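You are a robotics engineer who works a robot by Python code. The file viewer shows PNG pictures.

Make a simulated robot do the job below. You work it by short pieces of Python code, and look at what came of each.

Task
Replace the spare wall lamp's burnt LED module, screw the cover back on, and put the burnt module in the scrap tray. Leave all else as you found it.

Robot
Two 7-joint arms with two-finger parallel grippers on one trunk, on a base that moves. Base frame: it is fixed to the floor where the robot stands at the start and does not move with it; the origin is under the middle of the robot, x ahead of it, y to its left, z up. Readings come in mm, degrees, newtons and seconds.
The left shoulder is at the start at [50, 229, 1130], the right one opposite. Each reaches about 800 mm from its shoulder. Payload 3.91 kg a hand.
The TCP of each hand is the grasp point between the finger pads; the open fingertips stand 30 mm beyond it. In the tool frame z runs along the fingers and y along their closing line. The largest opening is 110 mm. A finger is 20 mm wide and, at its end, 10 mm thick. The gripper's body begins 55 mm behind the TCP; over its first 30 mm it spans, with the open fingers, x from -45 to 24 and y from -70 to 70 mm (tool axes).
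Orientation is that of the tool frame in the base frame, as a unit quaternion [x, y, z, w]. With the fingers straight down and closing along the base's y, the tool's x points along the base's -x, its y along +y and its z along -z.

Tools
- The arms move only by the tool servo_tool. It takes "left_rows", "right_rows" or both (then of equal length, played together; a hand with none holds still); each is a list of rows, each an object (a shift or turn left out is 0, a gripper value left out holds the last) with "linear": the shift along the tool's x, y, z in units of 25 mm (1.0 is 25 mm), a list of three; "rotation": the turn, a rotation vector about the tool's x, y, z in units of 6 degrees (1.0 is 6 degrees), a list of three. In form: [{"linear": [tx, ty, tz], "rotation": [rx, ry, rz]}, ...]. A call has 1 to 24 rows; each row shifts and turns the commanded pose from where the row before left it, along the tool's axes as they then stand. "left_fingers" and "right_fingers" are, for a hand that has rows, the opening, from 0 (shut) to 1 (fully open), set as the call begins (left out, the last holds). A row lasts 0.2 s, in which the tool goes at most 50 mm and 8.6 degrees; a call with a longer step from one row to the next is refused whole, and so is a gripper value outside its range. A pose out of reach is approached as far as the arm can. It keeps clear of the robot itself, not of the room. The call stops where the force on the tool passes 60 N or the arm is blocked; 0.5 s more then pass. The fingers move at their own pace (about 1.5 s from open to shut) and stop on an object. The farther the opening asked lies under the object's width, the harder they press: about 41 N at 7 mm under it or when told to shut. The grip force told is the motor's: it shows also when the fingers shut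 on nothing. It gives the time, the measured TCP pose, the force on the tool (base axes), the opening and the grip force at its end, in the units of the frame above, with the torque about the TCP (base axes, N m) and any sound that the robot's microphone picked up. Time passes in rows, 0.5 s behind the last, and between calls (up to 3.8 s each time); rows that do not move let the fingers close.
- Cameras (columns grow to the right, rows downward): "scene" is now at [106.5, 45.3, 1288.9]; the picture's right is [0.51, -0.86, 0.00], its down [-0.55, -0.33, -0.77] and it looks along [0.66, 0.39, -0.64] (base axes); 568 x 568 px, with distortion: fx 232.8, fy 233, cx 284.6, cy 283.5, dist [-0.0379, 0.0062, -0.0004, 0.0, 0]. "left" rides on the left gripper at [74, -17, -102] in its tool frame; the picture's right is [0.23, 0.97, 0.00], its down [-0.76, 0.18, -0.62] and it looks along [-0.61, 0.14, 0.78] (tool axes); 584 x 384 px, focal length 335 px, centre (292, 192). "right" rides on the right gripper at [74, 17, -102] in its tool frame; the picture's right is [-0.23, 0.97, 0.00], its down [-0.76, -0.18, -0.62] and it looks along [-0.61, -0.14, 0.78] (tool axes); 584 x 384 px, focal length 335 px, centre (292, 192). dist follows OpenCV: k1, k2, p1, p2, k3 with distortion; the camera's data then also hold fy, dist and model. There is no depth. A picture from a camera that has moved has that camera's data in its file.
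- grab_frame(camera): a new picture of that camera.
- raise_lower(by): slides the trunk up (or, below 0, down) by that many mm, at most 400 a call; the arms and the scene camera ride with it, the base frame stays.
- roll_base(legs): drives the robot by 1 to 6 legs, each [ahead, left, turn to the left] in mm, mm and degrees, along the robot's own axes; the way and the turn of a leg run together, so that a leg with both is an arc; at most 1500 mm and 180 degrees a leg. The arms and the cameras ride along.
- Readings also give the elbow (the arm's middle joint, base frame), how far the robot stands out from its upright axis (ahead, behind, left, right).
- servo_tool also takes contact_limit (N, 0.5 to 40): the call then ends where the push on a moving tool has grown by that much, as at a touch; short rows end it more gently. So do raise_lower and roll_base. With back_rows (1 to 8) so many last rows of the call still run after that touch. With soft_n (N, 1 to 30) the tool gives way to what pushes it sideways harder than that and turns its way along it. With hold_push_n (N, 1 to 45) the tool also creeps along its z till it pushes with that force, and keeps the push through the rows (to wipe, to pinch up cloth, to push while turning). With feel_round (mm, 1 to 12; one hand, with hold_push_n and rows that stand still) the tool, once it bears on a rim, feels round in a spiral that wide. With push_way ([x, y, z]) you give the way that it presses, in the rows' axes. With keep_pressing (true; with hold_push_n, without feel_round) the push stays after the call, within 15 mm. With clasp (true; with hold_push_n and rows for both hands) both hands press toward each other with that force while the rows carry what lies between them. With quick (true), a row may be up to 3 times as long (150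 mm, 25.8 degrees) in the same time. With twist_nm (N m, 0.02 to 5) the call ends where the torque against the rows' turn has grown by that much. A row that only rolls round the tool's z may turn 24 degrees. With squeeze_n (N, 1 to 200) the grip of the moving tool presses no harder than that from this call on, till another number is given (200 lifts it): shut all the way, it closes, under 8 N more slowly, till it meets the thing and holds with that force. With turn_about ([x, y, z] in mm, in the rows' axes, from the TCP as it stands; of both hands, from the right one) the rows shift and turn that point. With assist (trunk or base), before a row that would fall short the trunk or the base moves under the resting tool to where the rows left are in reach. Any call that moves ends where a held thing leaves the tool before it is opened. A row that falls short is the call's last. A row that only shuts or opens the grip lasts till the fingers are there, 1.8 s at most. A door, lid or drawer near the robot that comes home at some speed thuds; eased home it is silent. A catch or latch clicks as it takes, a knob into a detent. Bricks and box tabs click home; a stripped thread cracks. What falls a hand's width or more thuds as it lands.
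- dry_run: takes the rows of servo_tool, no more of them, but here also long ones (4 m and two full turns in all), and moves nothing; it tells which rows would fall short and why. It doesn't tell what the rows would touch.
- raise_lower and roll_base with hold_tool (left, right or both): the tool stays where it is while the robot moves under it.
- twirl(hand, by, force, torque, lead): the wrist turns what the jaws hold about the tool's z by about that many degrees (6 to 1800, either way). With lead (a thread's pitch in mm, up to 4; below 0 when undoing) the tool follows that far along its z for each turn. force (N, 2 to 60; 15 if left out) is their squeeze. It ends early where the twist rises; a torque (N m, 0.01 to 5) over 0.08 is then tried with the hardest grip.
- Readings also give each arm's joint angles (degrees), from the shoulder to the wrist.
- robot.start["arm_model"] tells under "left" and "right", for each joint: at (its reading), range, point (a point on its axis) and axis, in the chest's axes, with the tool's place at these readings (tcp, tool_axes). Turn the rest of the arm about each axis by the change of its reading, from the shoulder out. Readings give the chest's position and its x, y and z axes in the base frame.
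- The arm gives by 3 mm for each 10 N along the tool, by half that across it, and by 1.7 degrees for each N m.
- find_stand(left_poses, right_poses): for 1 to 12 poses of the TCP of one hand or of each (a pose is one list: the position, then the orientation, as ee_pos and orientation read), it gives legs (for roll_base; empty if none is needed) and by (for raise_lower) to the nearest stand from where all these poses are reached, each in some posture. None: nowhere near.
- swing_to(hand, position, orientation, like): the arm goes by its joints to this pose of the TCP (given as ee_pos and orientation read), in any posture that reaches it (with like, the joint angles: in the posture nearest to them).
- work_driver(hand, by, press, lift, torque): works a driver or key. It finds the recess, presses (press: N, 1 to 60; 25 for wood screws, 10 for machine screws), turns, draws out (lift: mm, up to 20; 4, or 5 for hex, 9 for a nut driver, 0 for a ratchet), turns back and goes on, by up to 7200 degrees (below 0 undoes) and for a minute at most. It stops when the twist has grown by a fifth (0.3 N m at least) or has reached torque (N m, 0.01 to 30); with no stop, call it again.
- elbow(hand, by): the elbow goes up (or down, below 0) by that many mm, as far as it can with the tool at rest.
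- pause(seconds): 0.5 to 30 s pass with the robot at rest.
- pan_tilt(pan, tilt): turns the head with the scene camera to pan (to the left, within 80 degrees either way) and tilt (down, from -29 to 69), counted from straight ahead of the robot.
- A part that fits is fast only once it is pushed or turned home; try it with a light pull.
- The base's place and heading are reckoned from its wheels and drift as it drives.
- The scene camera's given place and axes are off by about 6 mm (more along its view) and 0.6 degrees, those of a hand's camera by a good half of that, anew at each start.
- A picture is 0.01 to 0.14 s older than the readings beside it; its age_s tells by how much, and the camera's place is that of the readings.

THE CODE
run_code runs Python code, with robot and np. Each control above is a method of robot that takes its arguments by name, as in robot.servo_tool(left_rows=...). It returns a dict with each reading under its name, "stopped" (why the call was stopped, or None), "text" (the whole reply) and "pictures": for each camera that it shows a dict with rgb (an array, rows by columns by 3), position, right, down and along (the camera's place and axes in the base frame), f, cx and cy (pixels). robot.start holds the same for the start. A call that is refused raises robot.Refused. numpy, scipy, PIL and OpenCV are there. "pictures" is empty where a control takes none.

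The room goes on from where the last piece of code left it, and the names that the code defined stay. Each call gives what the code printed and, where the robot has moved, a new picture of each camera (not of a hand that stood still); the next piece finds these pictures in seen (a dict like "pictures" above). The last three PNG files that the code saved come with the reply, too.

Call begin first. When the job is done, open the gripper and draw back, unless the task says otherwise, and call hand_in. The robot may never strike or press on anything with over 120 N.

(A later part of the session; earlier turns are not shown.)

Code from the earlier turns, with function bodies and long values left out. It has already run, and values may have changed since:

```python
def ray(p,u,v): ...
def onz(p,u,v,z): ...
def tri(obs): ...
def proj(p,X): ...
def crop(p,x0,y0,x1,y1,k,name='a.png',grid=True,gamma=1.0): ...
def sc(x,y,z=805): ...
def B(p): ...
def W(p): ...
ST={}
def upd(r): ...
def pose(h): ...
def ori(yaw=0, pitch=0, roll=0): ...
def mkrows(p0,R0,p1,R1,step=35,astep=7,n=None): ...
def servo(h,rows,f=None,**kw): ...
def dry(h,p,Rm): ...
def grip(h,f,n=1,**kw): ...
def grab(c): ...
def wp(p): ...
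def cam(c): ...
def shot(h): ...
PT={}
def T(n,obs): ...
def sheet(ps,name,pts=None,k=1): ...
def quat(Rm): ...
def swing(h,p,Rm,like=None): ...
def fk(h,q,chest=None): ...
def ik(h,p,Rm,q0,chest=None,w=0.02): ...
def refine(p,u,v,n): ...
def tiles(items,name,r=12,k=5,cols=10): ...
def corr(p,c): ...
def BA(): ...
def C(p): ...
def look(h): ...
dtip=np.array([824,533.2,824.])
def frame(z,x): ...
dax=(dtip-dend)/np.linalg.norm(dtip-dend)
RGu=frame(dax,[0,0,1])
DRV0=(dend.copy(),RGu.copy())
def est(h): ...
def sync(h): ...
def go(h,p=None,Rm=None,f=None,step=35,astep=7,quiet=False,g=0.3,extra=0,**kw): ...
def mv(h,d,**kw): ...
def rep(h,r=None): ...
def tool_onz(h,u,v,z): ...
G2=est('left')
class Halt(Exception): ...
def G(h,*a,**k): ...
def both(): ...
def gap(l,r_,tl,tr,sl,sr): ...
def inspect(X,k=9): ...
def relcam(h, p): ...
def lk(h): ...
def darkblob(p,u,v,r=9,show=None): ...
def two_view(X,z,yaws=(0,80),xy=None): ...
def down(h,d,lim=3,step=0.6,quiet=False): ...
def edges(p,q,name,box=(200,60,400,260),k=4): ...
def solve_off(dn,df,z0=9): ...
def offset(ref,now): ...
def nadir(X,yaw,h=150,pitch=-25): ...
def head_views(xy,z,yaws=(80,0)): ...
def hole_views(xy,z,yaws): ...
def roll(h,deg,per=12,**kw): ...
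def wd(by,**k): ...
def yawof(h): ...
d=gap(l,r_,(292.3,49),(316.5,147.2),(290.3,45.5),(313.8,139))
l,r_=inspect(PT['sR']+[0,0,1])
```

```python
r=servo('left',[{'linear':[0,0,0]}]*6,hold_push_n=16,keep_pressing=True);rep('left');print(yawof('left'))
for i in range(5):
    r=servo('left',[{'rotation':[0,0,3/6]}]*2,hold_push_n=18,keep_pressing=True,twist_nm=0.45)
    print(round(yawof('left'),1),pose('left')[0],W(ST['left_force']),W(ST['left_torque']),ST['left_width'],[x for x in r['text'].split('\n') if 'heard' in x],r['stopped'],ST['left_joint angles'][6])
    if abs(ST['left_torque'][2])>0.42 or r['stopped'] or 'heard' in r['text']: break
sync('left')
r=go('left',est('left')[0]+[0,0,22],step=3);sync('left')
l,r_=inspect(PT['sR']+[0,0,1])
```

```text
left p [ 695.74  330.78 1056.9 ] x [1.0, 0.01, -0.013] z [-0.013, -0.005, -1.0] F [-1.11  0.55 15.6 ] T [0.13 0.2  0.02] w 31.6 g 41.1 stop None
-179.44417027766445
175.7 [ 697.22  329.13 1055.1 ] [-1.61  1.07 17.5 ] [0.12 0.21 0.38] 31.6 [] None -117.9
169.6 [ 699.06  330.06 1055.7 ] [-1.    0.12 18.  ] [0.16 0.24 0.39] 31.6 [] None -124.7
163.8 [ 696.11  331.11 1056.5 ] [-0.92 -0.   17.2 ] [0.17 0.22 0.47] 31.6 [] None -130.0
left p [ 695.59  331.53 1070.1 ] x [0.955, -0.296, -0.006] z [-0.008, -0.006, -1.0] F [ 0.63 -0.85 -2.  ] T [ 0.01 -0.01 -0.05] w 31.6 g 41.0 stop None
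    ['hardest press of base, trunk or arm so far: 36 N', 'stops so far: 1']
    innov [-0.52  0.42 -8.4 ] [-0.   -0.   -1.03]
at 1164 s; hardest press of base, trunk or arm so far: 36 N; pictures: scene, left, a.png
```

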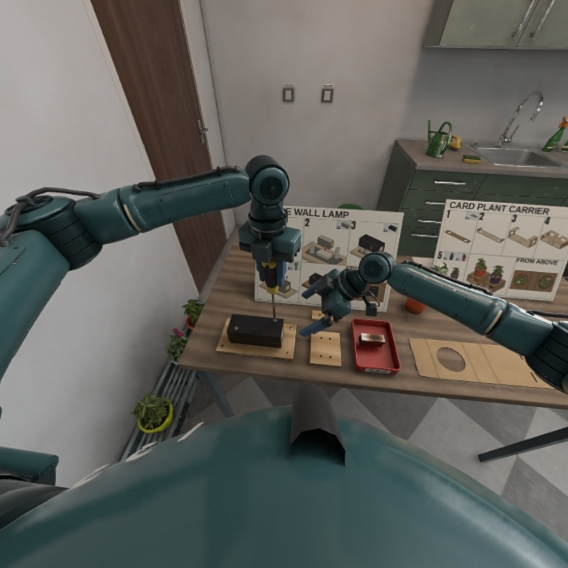

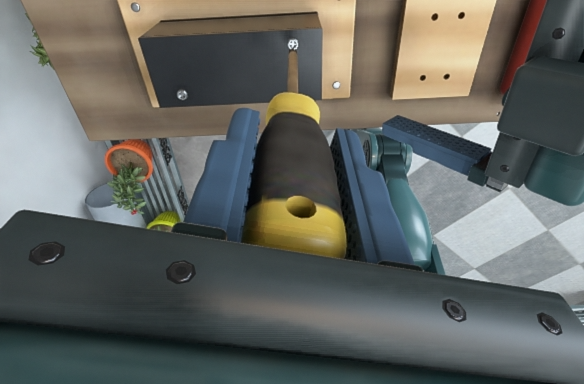

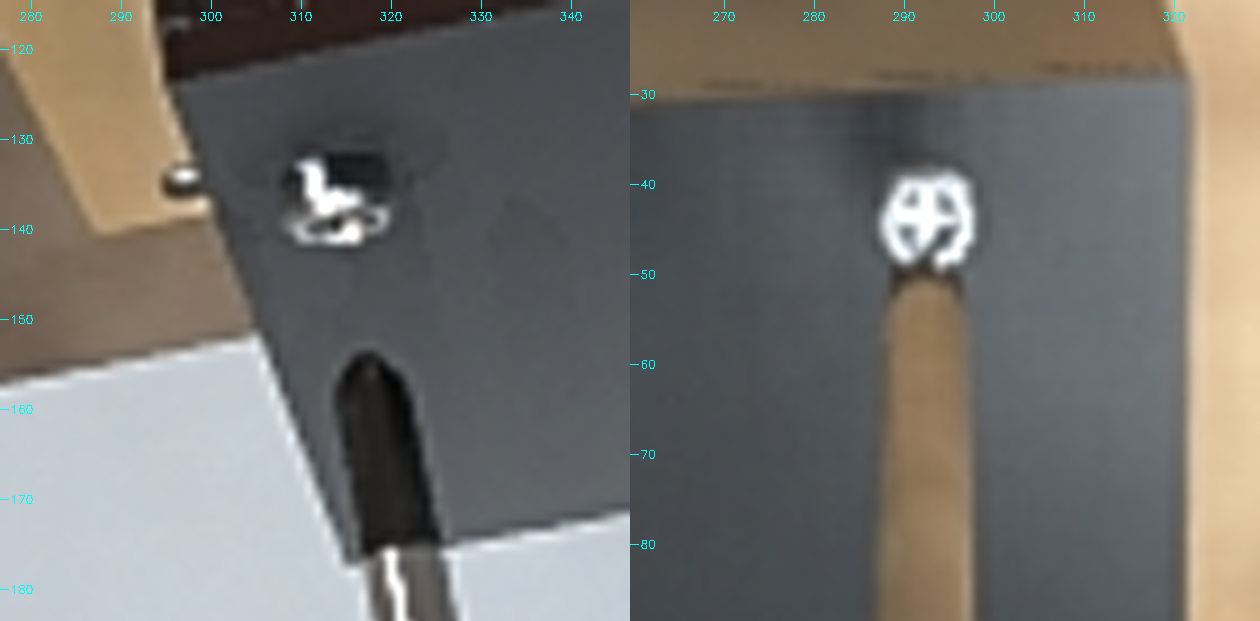

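```python
mv('left',[0,0,30],quiet=True)
G('left',[690,560,1100],ori(-179,0),quiet=True);print(ST['left_joint angles'])
G('right',[640,330,985],ori(0,30),quiet=True)
G('right',[615,365,935],ori(0,45),quiet=True);print(ST['right_joint angles'])
p=look('right');crop(p,130,0,480,220,3.5,'a.png',gamma=0.6)
```

```text
[88.0, 57.0, -80.3, 98.5, 90.0, -98.3, -137.6]
[52.5, -2.6, -91.9, 97.8, 7.4, -99.7, 93.2]
at 1171 s; hardest press of base, trunk or arm so far: 36 N; pictures: scene, right, left, a.png
```

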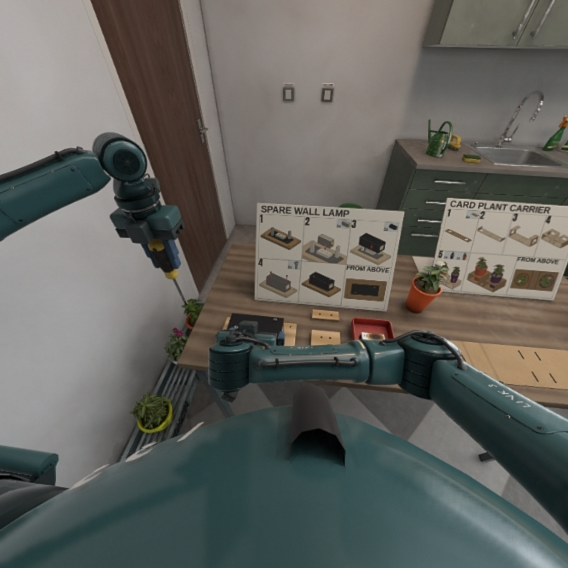

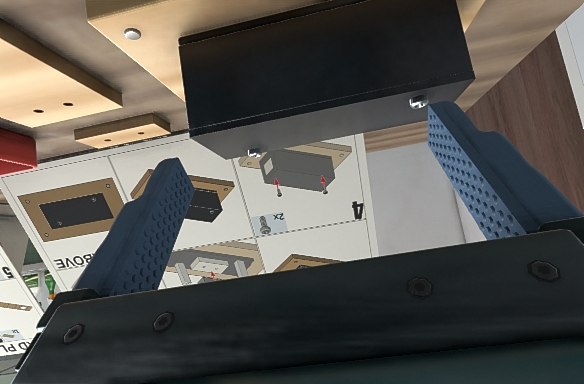

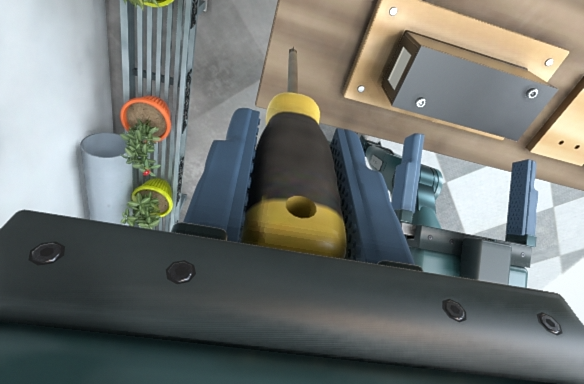

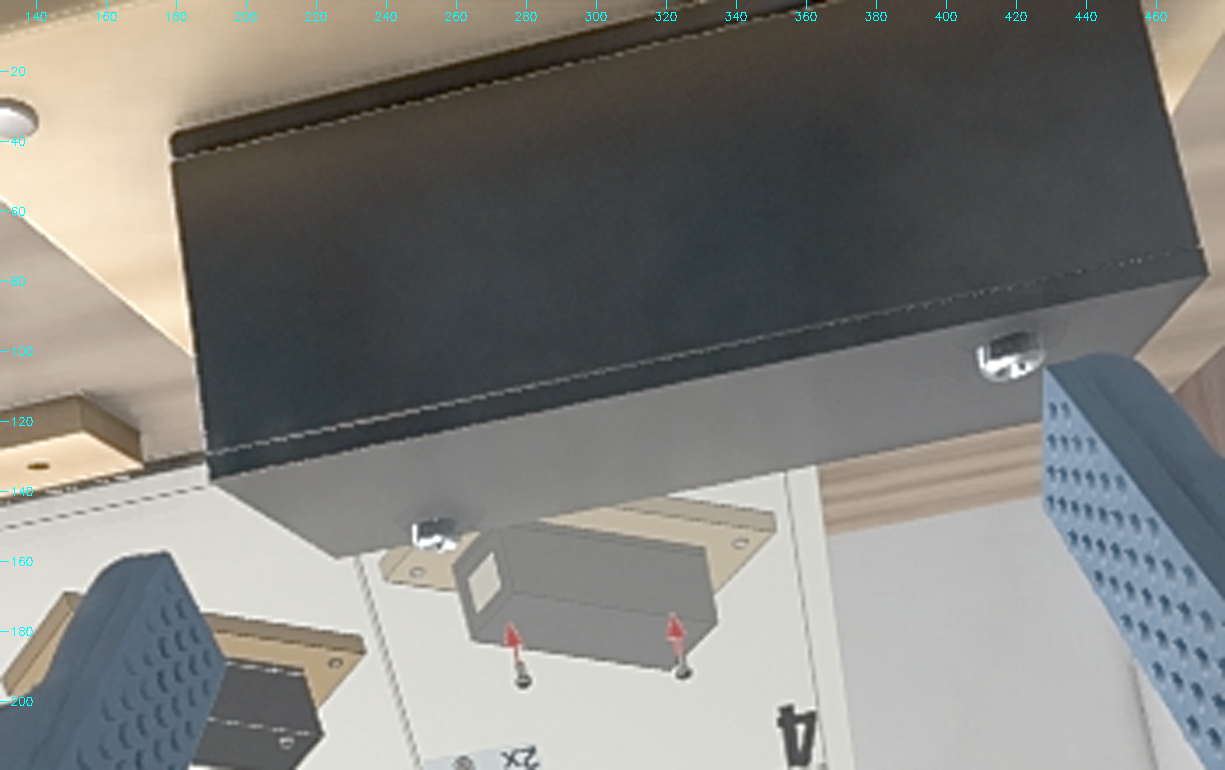

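```python
G('right',[640,300,1010],ori(10,20),quiet=True)
G('right',[620,40,1150],ori(40,0),quiet=True);print(ST['right_joint angles'])
G('left',[700,570,1070],RGu,astep=5,quiet=True);print(ST['left_joint angles'],W(ST['left_elbow']))
r=upd(robot.raise_lower(by=-110));sync('left');sync('right');rep('left');rep('right')
G('left',[626,528,900],RGu,step=15);print(ST['left_joint angles'],W(ST['left_elbow']))
print(G2)
```

```text
[90.2, 53.8, -73.2, 114.9, 97.4, -105.4, 22.1]
[49.7, 76.6, -82.9, 128.1, -34.4, -57.5, -70.8] [ 340.16  785.57 1195.1 ]
left p [701.61 569.92 959.9 ] x [0.081, -0.0, 0.997] z [0.996, 0.028, -0.081] F [ 0.   0.  -1.4] T [-0.01  0.05 -0.01] w 31.6 g 41.0 stop None
right p [ 620.1    38.79 1038.3 ] x [-0.766, -0.643, 0.002] z [-0.002, -0.0, -1.0] F [ 0.51 -0.01 -0.4 ] T [ 0.03 -0.02  0.02] w 110.0 g 0.1 stop None
left p [623.71 527.13 897.7 ] x [0.082, -0.001, 0.997] z [0.996, 0.028, -0.082] F [ 0.45  0.21 -0.7 ] T [-0.01  0.05 -0.04] w 31.6 g 41.0 stop None
    ['hardest press of base, trunk or arm so far: 36 N', 'stops so far: 1']
    innov [-2.29 -0.87 -2.3 ] [ 0.17 -0.05 -0.09]
[39.4, 70.9, -93.4, 132.4, -51.8, -74.1, -67.2] [ 345.36  774.2  1047.4 ]
(array([625.44, 528.3 , 837.24]), array([[ 0.08,  0.03,  1.  ],
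       [ 0.  , -1.  ,  0.02],
       [ 1.  ,  0.  , -0.08]]))
at 1182 s; hardest press of base, trunk or arm so far: 36 N; pictures: scene, right, left
```

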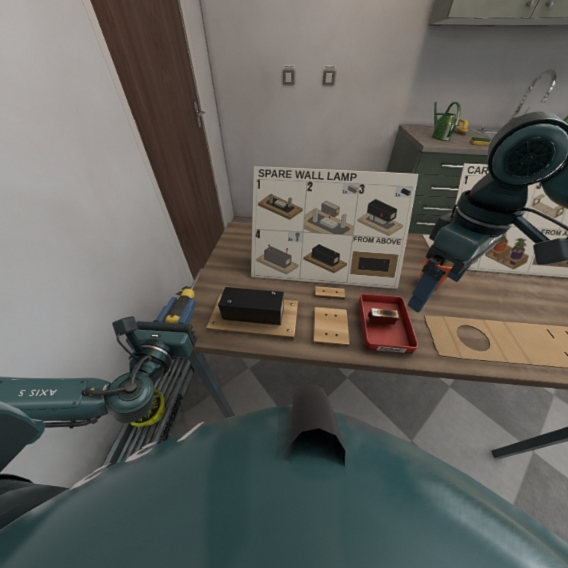

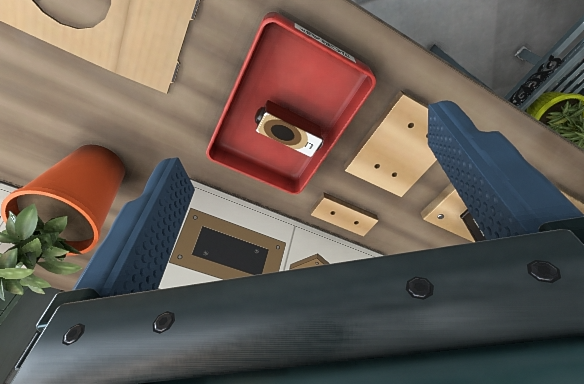

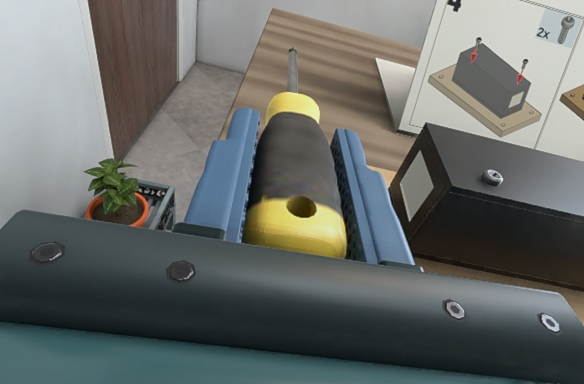

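```python
G('left',[626,528,846],RGu,step=4,contact_limit=3)
r=down('left',13,2.5,0.6)
z=pose('left')[0][2]
if r['bad'] and z<841:
    grip('left',0.33)
    grip('left',0.42)
    p=look('left');crop(p,100,0,484,300,2,'a.png')
    G('left',est('left')[0]-dax*28,step=6,contact_limit=4)
    p=look('left');crop(p,100,0,484,300,2,'b.png')
```

```text
left p [626.47 528.06 845.2 ] x [0.082, -0.001, 0.997] z [0.996, 0.028, -0.082] F [ 0.31  0.03 -0.6 ] T [0.01 0.07 0.01] w 31.6 g 41.3 stop None
    ['hardest press of base, trunk or arm so far: 36 N', 'stops so far: 1']
    innov [ 0.47  0.06 -0.8 ] [ 0.17 -0.05 -0.09]
left p [625.62 526.51 838.9 ] x [0.082, -0.001, 0.997] z [0.996, 0.028, -0.082] F [0.71 0.46 1.9 ] T [-0.01  0.03 -0.03] w 31.6 g 41.0 stop stopped in row 13 (left hand): the force on the tool changed by as much as was asked; the commanded pose now lies on the row's line, as far along as the tool got
    ['hardest press of base, trunk or arm so far: 36 N', 'stops so far: 1', "stopped in row 13 (left hand): the force on the tool changed by as much as was asked; the commanded pose now lies on the row's line, as far along as the tool got"]
    innov [-0.52 -1.51  6.14] [ 0.12 -0.03 -0.06]
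left p [627.29 526.66 838.2 ] x [0.089, 0.0, 0.996] z [0.996, 0.029, -0.089] F [-0.44 -0.62  0.3 ] T [ 0.01 -0.    0.02] w 36.7 g 0.0 stop None
    ['hardest press of base, trunk or arm so far: 36 N', 'stops so far: 1']
left p [627.37 526.54 838.3 ] x [0.089, 0.0, 0.996] z [0.996, 0.029, -0.089] F [-0.07  0.63  0.6 ] T [ 0.03  0.   -0.03] w 46.6 g 0.0 stop None
    ['hardest press of base, trunk or arm so far: 36 N', 'stops so far: 1']
left p [598.27 525.92 841.8 ] x [0.091, 0.0, 0.996] z [0.995, 0.029, -0.091] F [0.52 0.5  0.3 ] T [ 0.02 -0.01  0.  ] w 46.6 g 0.1 stop None
    ['hardest press of base, trunk or arm so far: 36 N', 'stops so far: 1']
    innov [ 0.02 -1.28  0.57] [0.09 0.46 0.02]
at 1192 s; hardest press of base, trunk or arm so far: 36 N; pictures: scene, left, a.png, b.png
```

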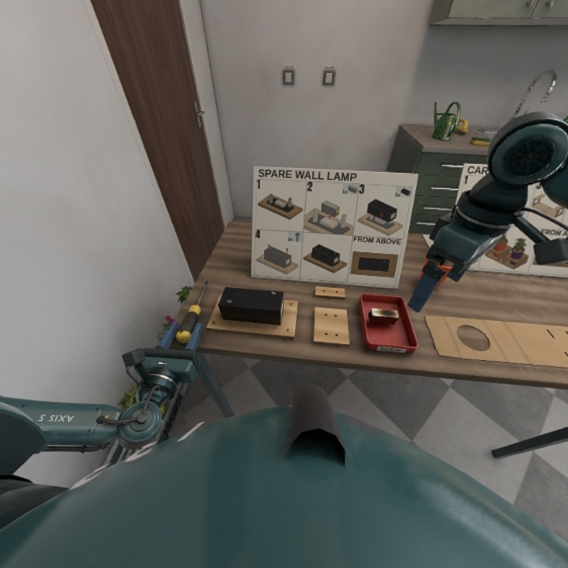

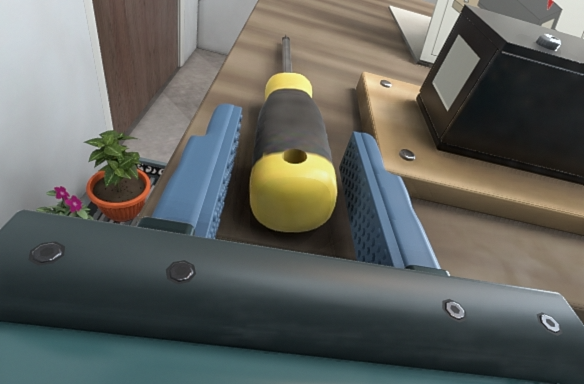

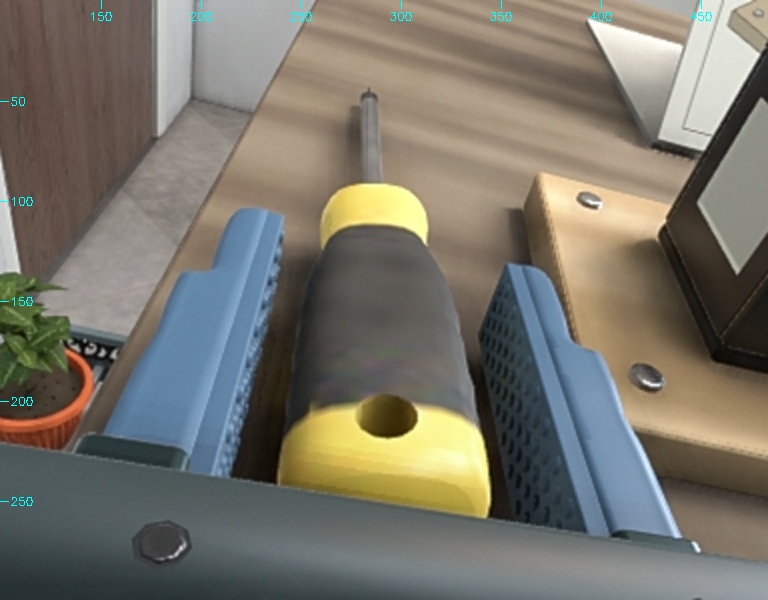

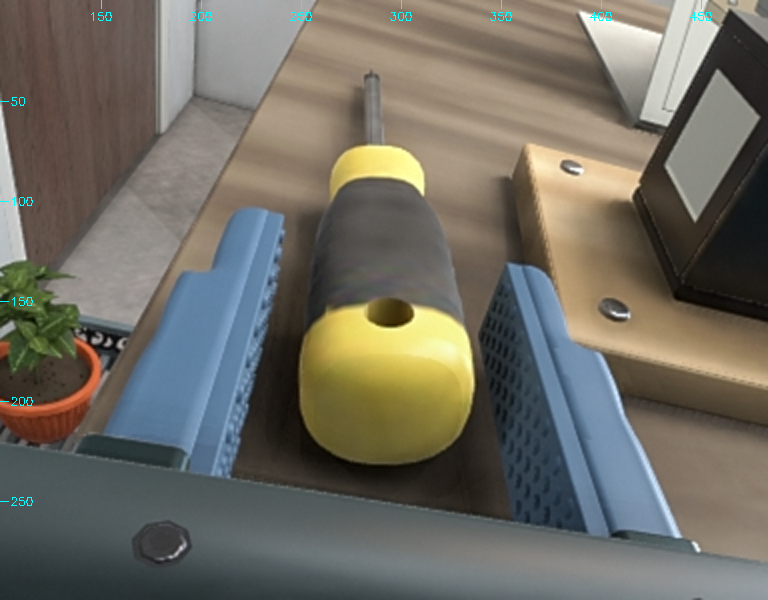

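```python
grip('left',0.0,squeeze_n=25)
G('left',est('left')[0]+[35,1,0.3],step=6,contact_limit=6)
grip('left',0.34,squeeze_n=200)
grip('left',0.48)
G('left',est('left')[0]-dax*62,step=8,contact_limit=4)
p=look('left');crop(p,100,0,484,300,2,'a.png');print(proj(p,DRV0[0]),proj(p,dtip))
G('left',[575,530,905],RGu,step=12,quiet=True)
G('left',[660,560,950],RGu,quiet=True,f=1.0)
G('left',[640,560,1030],ori(-179,0),astep=5,quiet=True)
G('left',[630,580,1040],ori(-90,0),quiet=True)
G('left',[630,540,1040],ori(0,-10));print(ST['left_joint angles'])
p=look('left');crop(p,0,0,584,300,2,'b.png');print(proj(p,DRV0[0]),proj(p,dtip))
p=cam('scene');crop(p,160,150,480,380,3.5,'c.png',grid=False)
```

```text
left p [598.36 525.39 841.6 ] x [0.089, 0.006, 0.996] z [0.996, 0.029, -0.089] F [0.28 0.35 1.  ] T [0.01 0.01 0.02] w 33.2 g 23.0 stop None
    ['hardest press of base, trunk or arm so far: 36 N', 'stops so far: 1']
left p [632.72 527.62 841.1 ] x [0.089, 0.007, 0.996] z [0.996, 0.031, -0.089] F [-0.12 -0.08  0.6 ] T [0.03 0.03 0.02] w 33.2 g 22.3 stop None
    ['hardest press of base, trunk or arm so far: 36 N', 'stops so far: 1']
    innov [-0.53 -0.19 -0.6 ] [-0.35  0.2   0.11]
left p [632.7  527.52 841.1 ] x [0.089, 0.006, 0.996] z [0.996, 0.029, -0.089] F [0.26 0.25 0.4 ] T [-0.02 -0.02  0.01] w 37.1 g 0.0 stop None
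    ['hardest press of base, trunk or arm so far: 36 N', 'stops so far: 1']
left p [632.7  527.52 841.1 ] x [0.089, 0.006, 0.996] z [0.996, 0.032, -0.089] F [ 0.68 -0.15  0.4 ] T [ 0.01 -0.01  0.  ] w 53.1 g 0.0 stop None
    ['hardest press of base, trunk or arm so far: 36 N', 'stops so far: 1']
left p [571.71 523.32 847.3 ] x [0.091, 0.007, 0.996] z [0.995, 0.028, -0.092] F [0.6  0.38 0.5 ] T [-0.01  0.   -0.05] w 53.1 g 0.1 stop None
    ['hardest press of base, trunk or arm so far: 36 N', 'stops so far: 1']
    innov [ 0.37 -2.62  0.63] [-0.24  0.3  -0.08]
[286.82 122.48] [289.07  22.89]
left p [ 630.09  540.89 1040.5 ] x [-0.985, -0.003, 0.174] z [-0.174, 0.001, -0.985] F [-0.59  0.13 -0.2 ] T [ 0.01 -0.01 -0.05] w 110.1 g 0.2 stop None
    ['hardest press of base, trunk or arm so far: 36 N', 'stops so far: 1']
    innov [0.09 0.89 0.5 ] [0.06 0.04 0.15]
[84.8, 57.4, -71.8, 105.0, 98.8, -110.8, 49.9]
[270.91  63.33] [242.15 239.33]
at 1211 s; hardest press of base, trunk or arm so far: 36 N; pictures: scene, left, a.png, b.png, c.png
```

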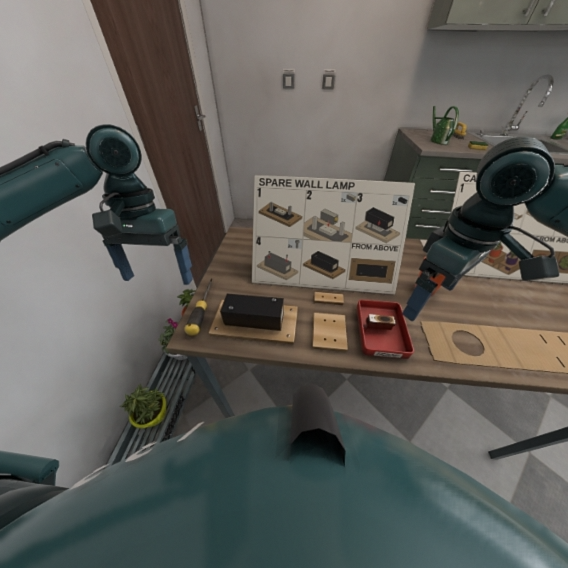

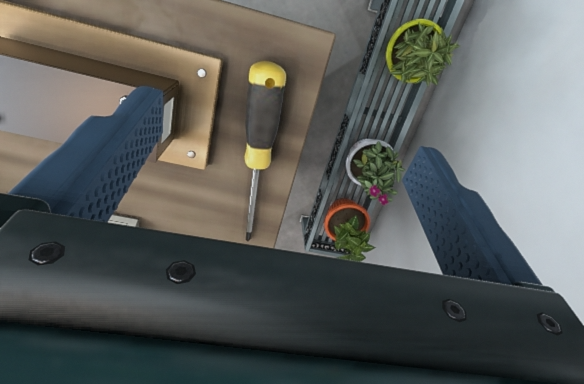

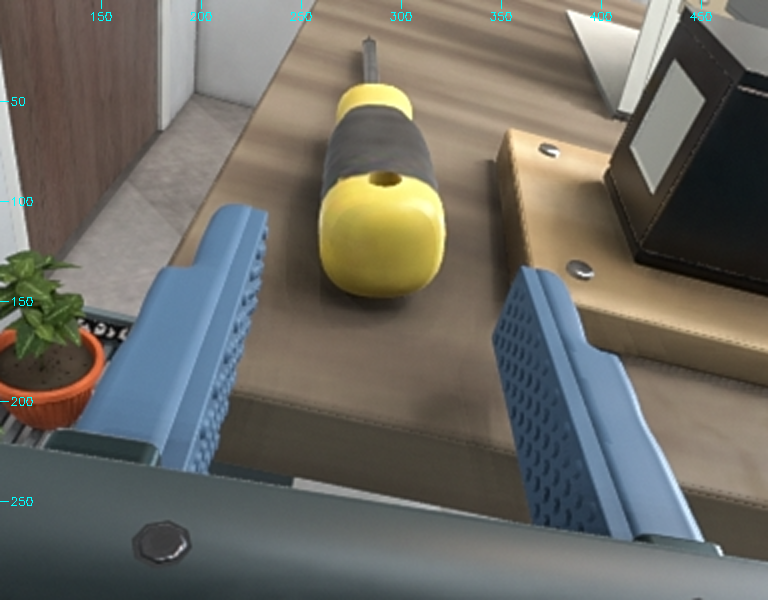

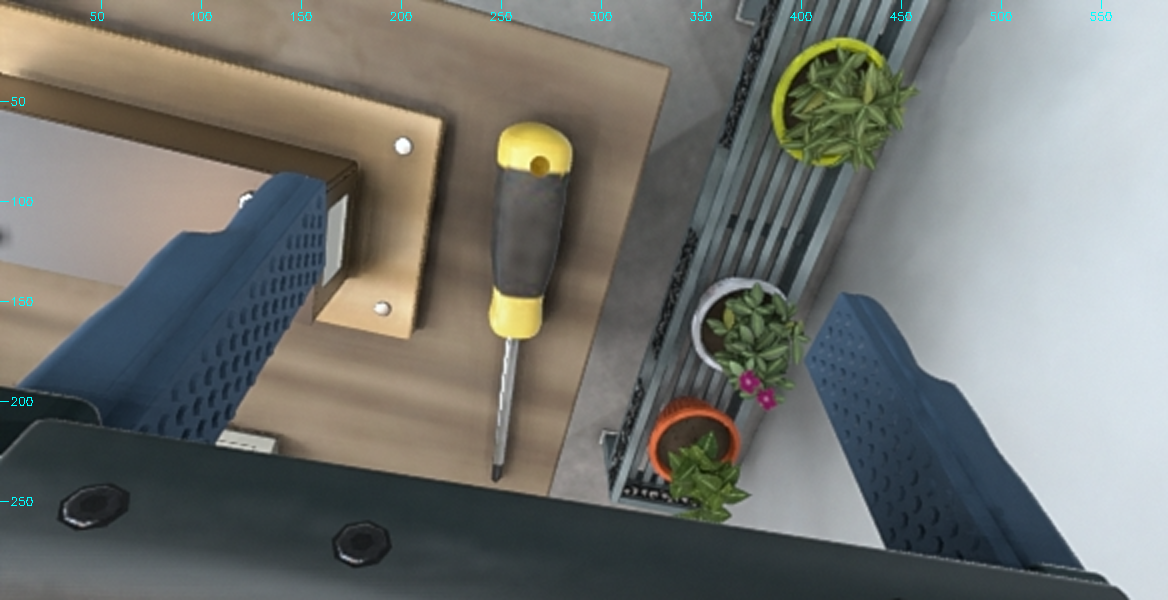

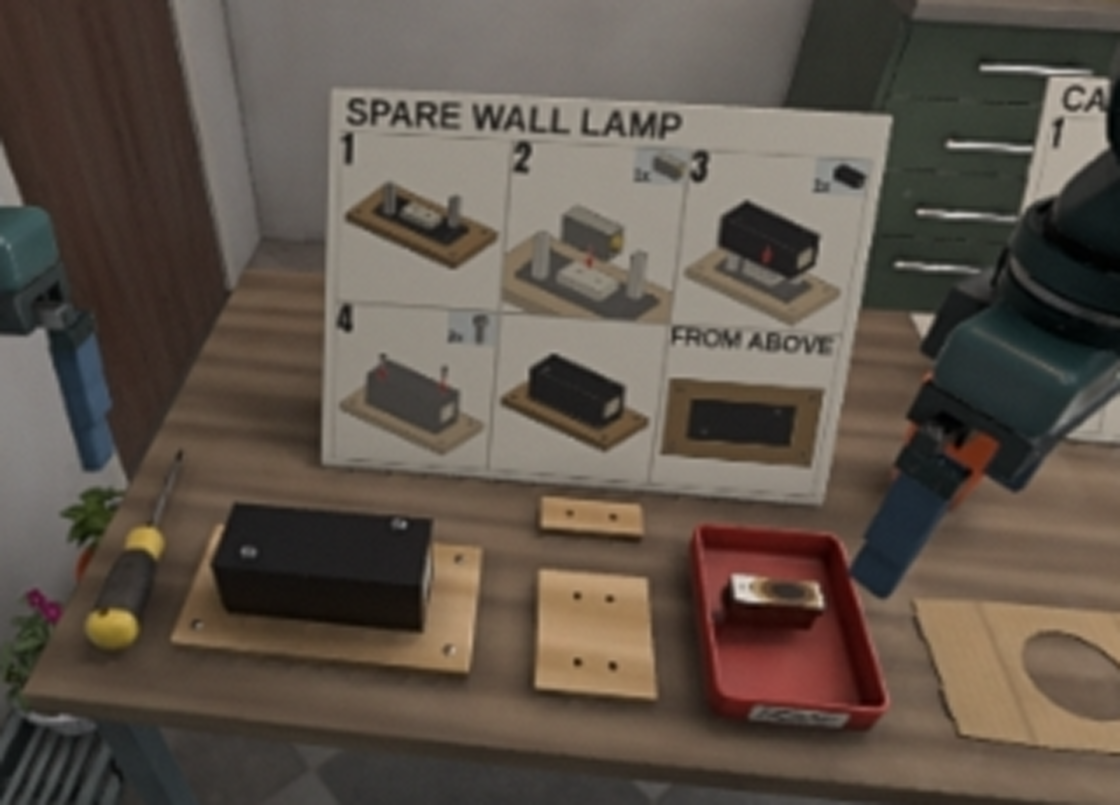

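```python
G('left',[580,600,1070],ori(0,0),quiet=True)
G('right',[570,-40,1080],ori(20,0),quiet=True)
r=upd(robot.pause(seconds=2));rep('left',r);rep('right')
```

```text
left p [ 579.8   601.29 1069.3 ] x [-1.0, -0.002, -0.0] z [0.0, 0.002, -1.0] F [0.41 0.01 0.3 ] T [-0.05  0.01  0.01] w 110.1 g 0.0 stop None
    ['hardest press of base, trunk or arm so far: 36 N', 'stops so far: 1']
right p [ 569.52  -41.07 1080.9 ] x [-0.94, -0.342, -0.004] z [0.004, 0.002, -1.0] F [ 0.64 -0.34  0.1 ] T [-0.    0.03 -0.01] w 110.0 g 0.2 stop None
at 1215 s; hardest press of base, trunk or arm so far: 36 N; pictures: scene, right, left
```

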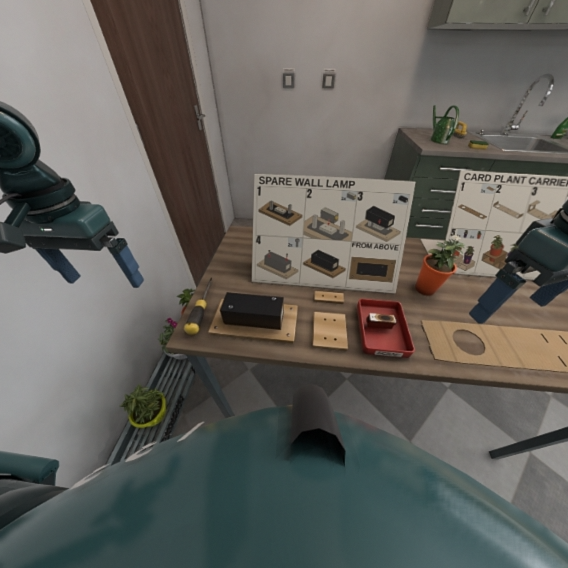

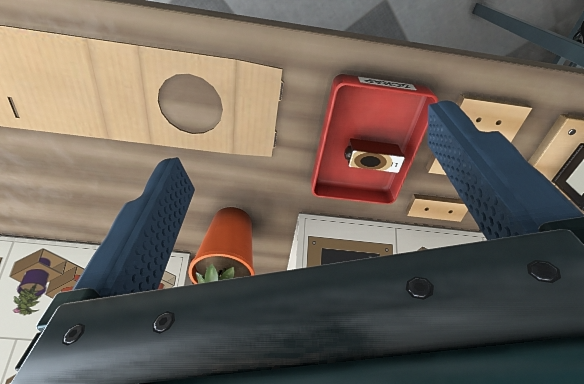

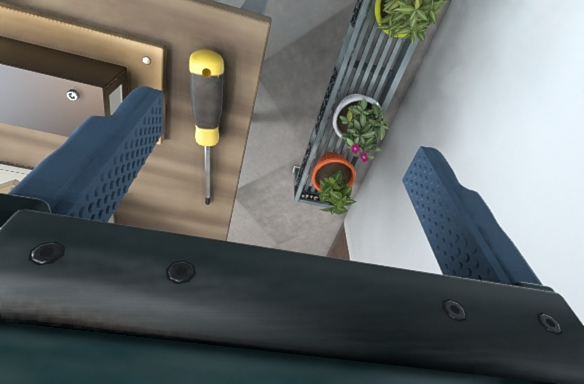

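Request:
hand_in()

```text
Handed in.
```

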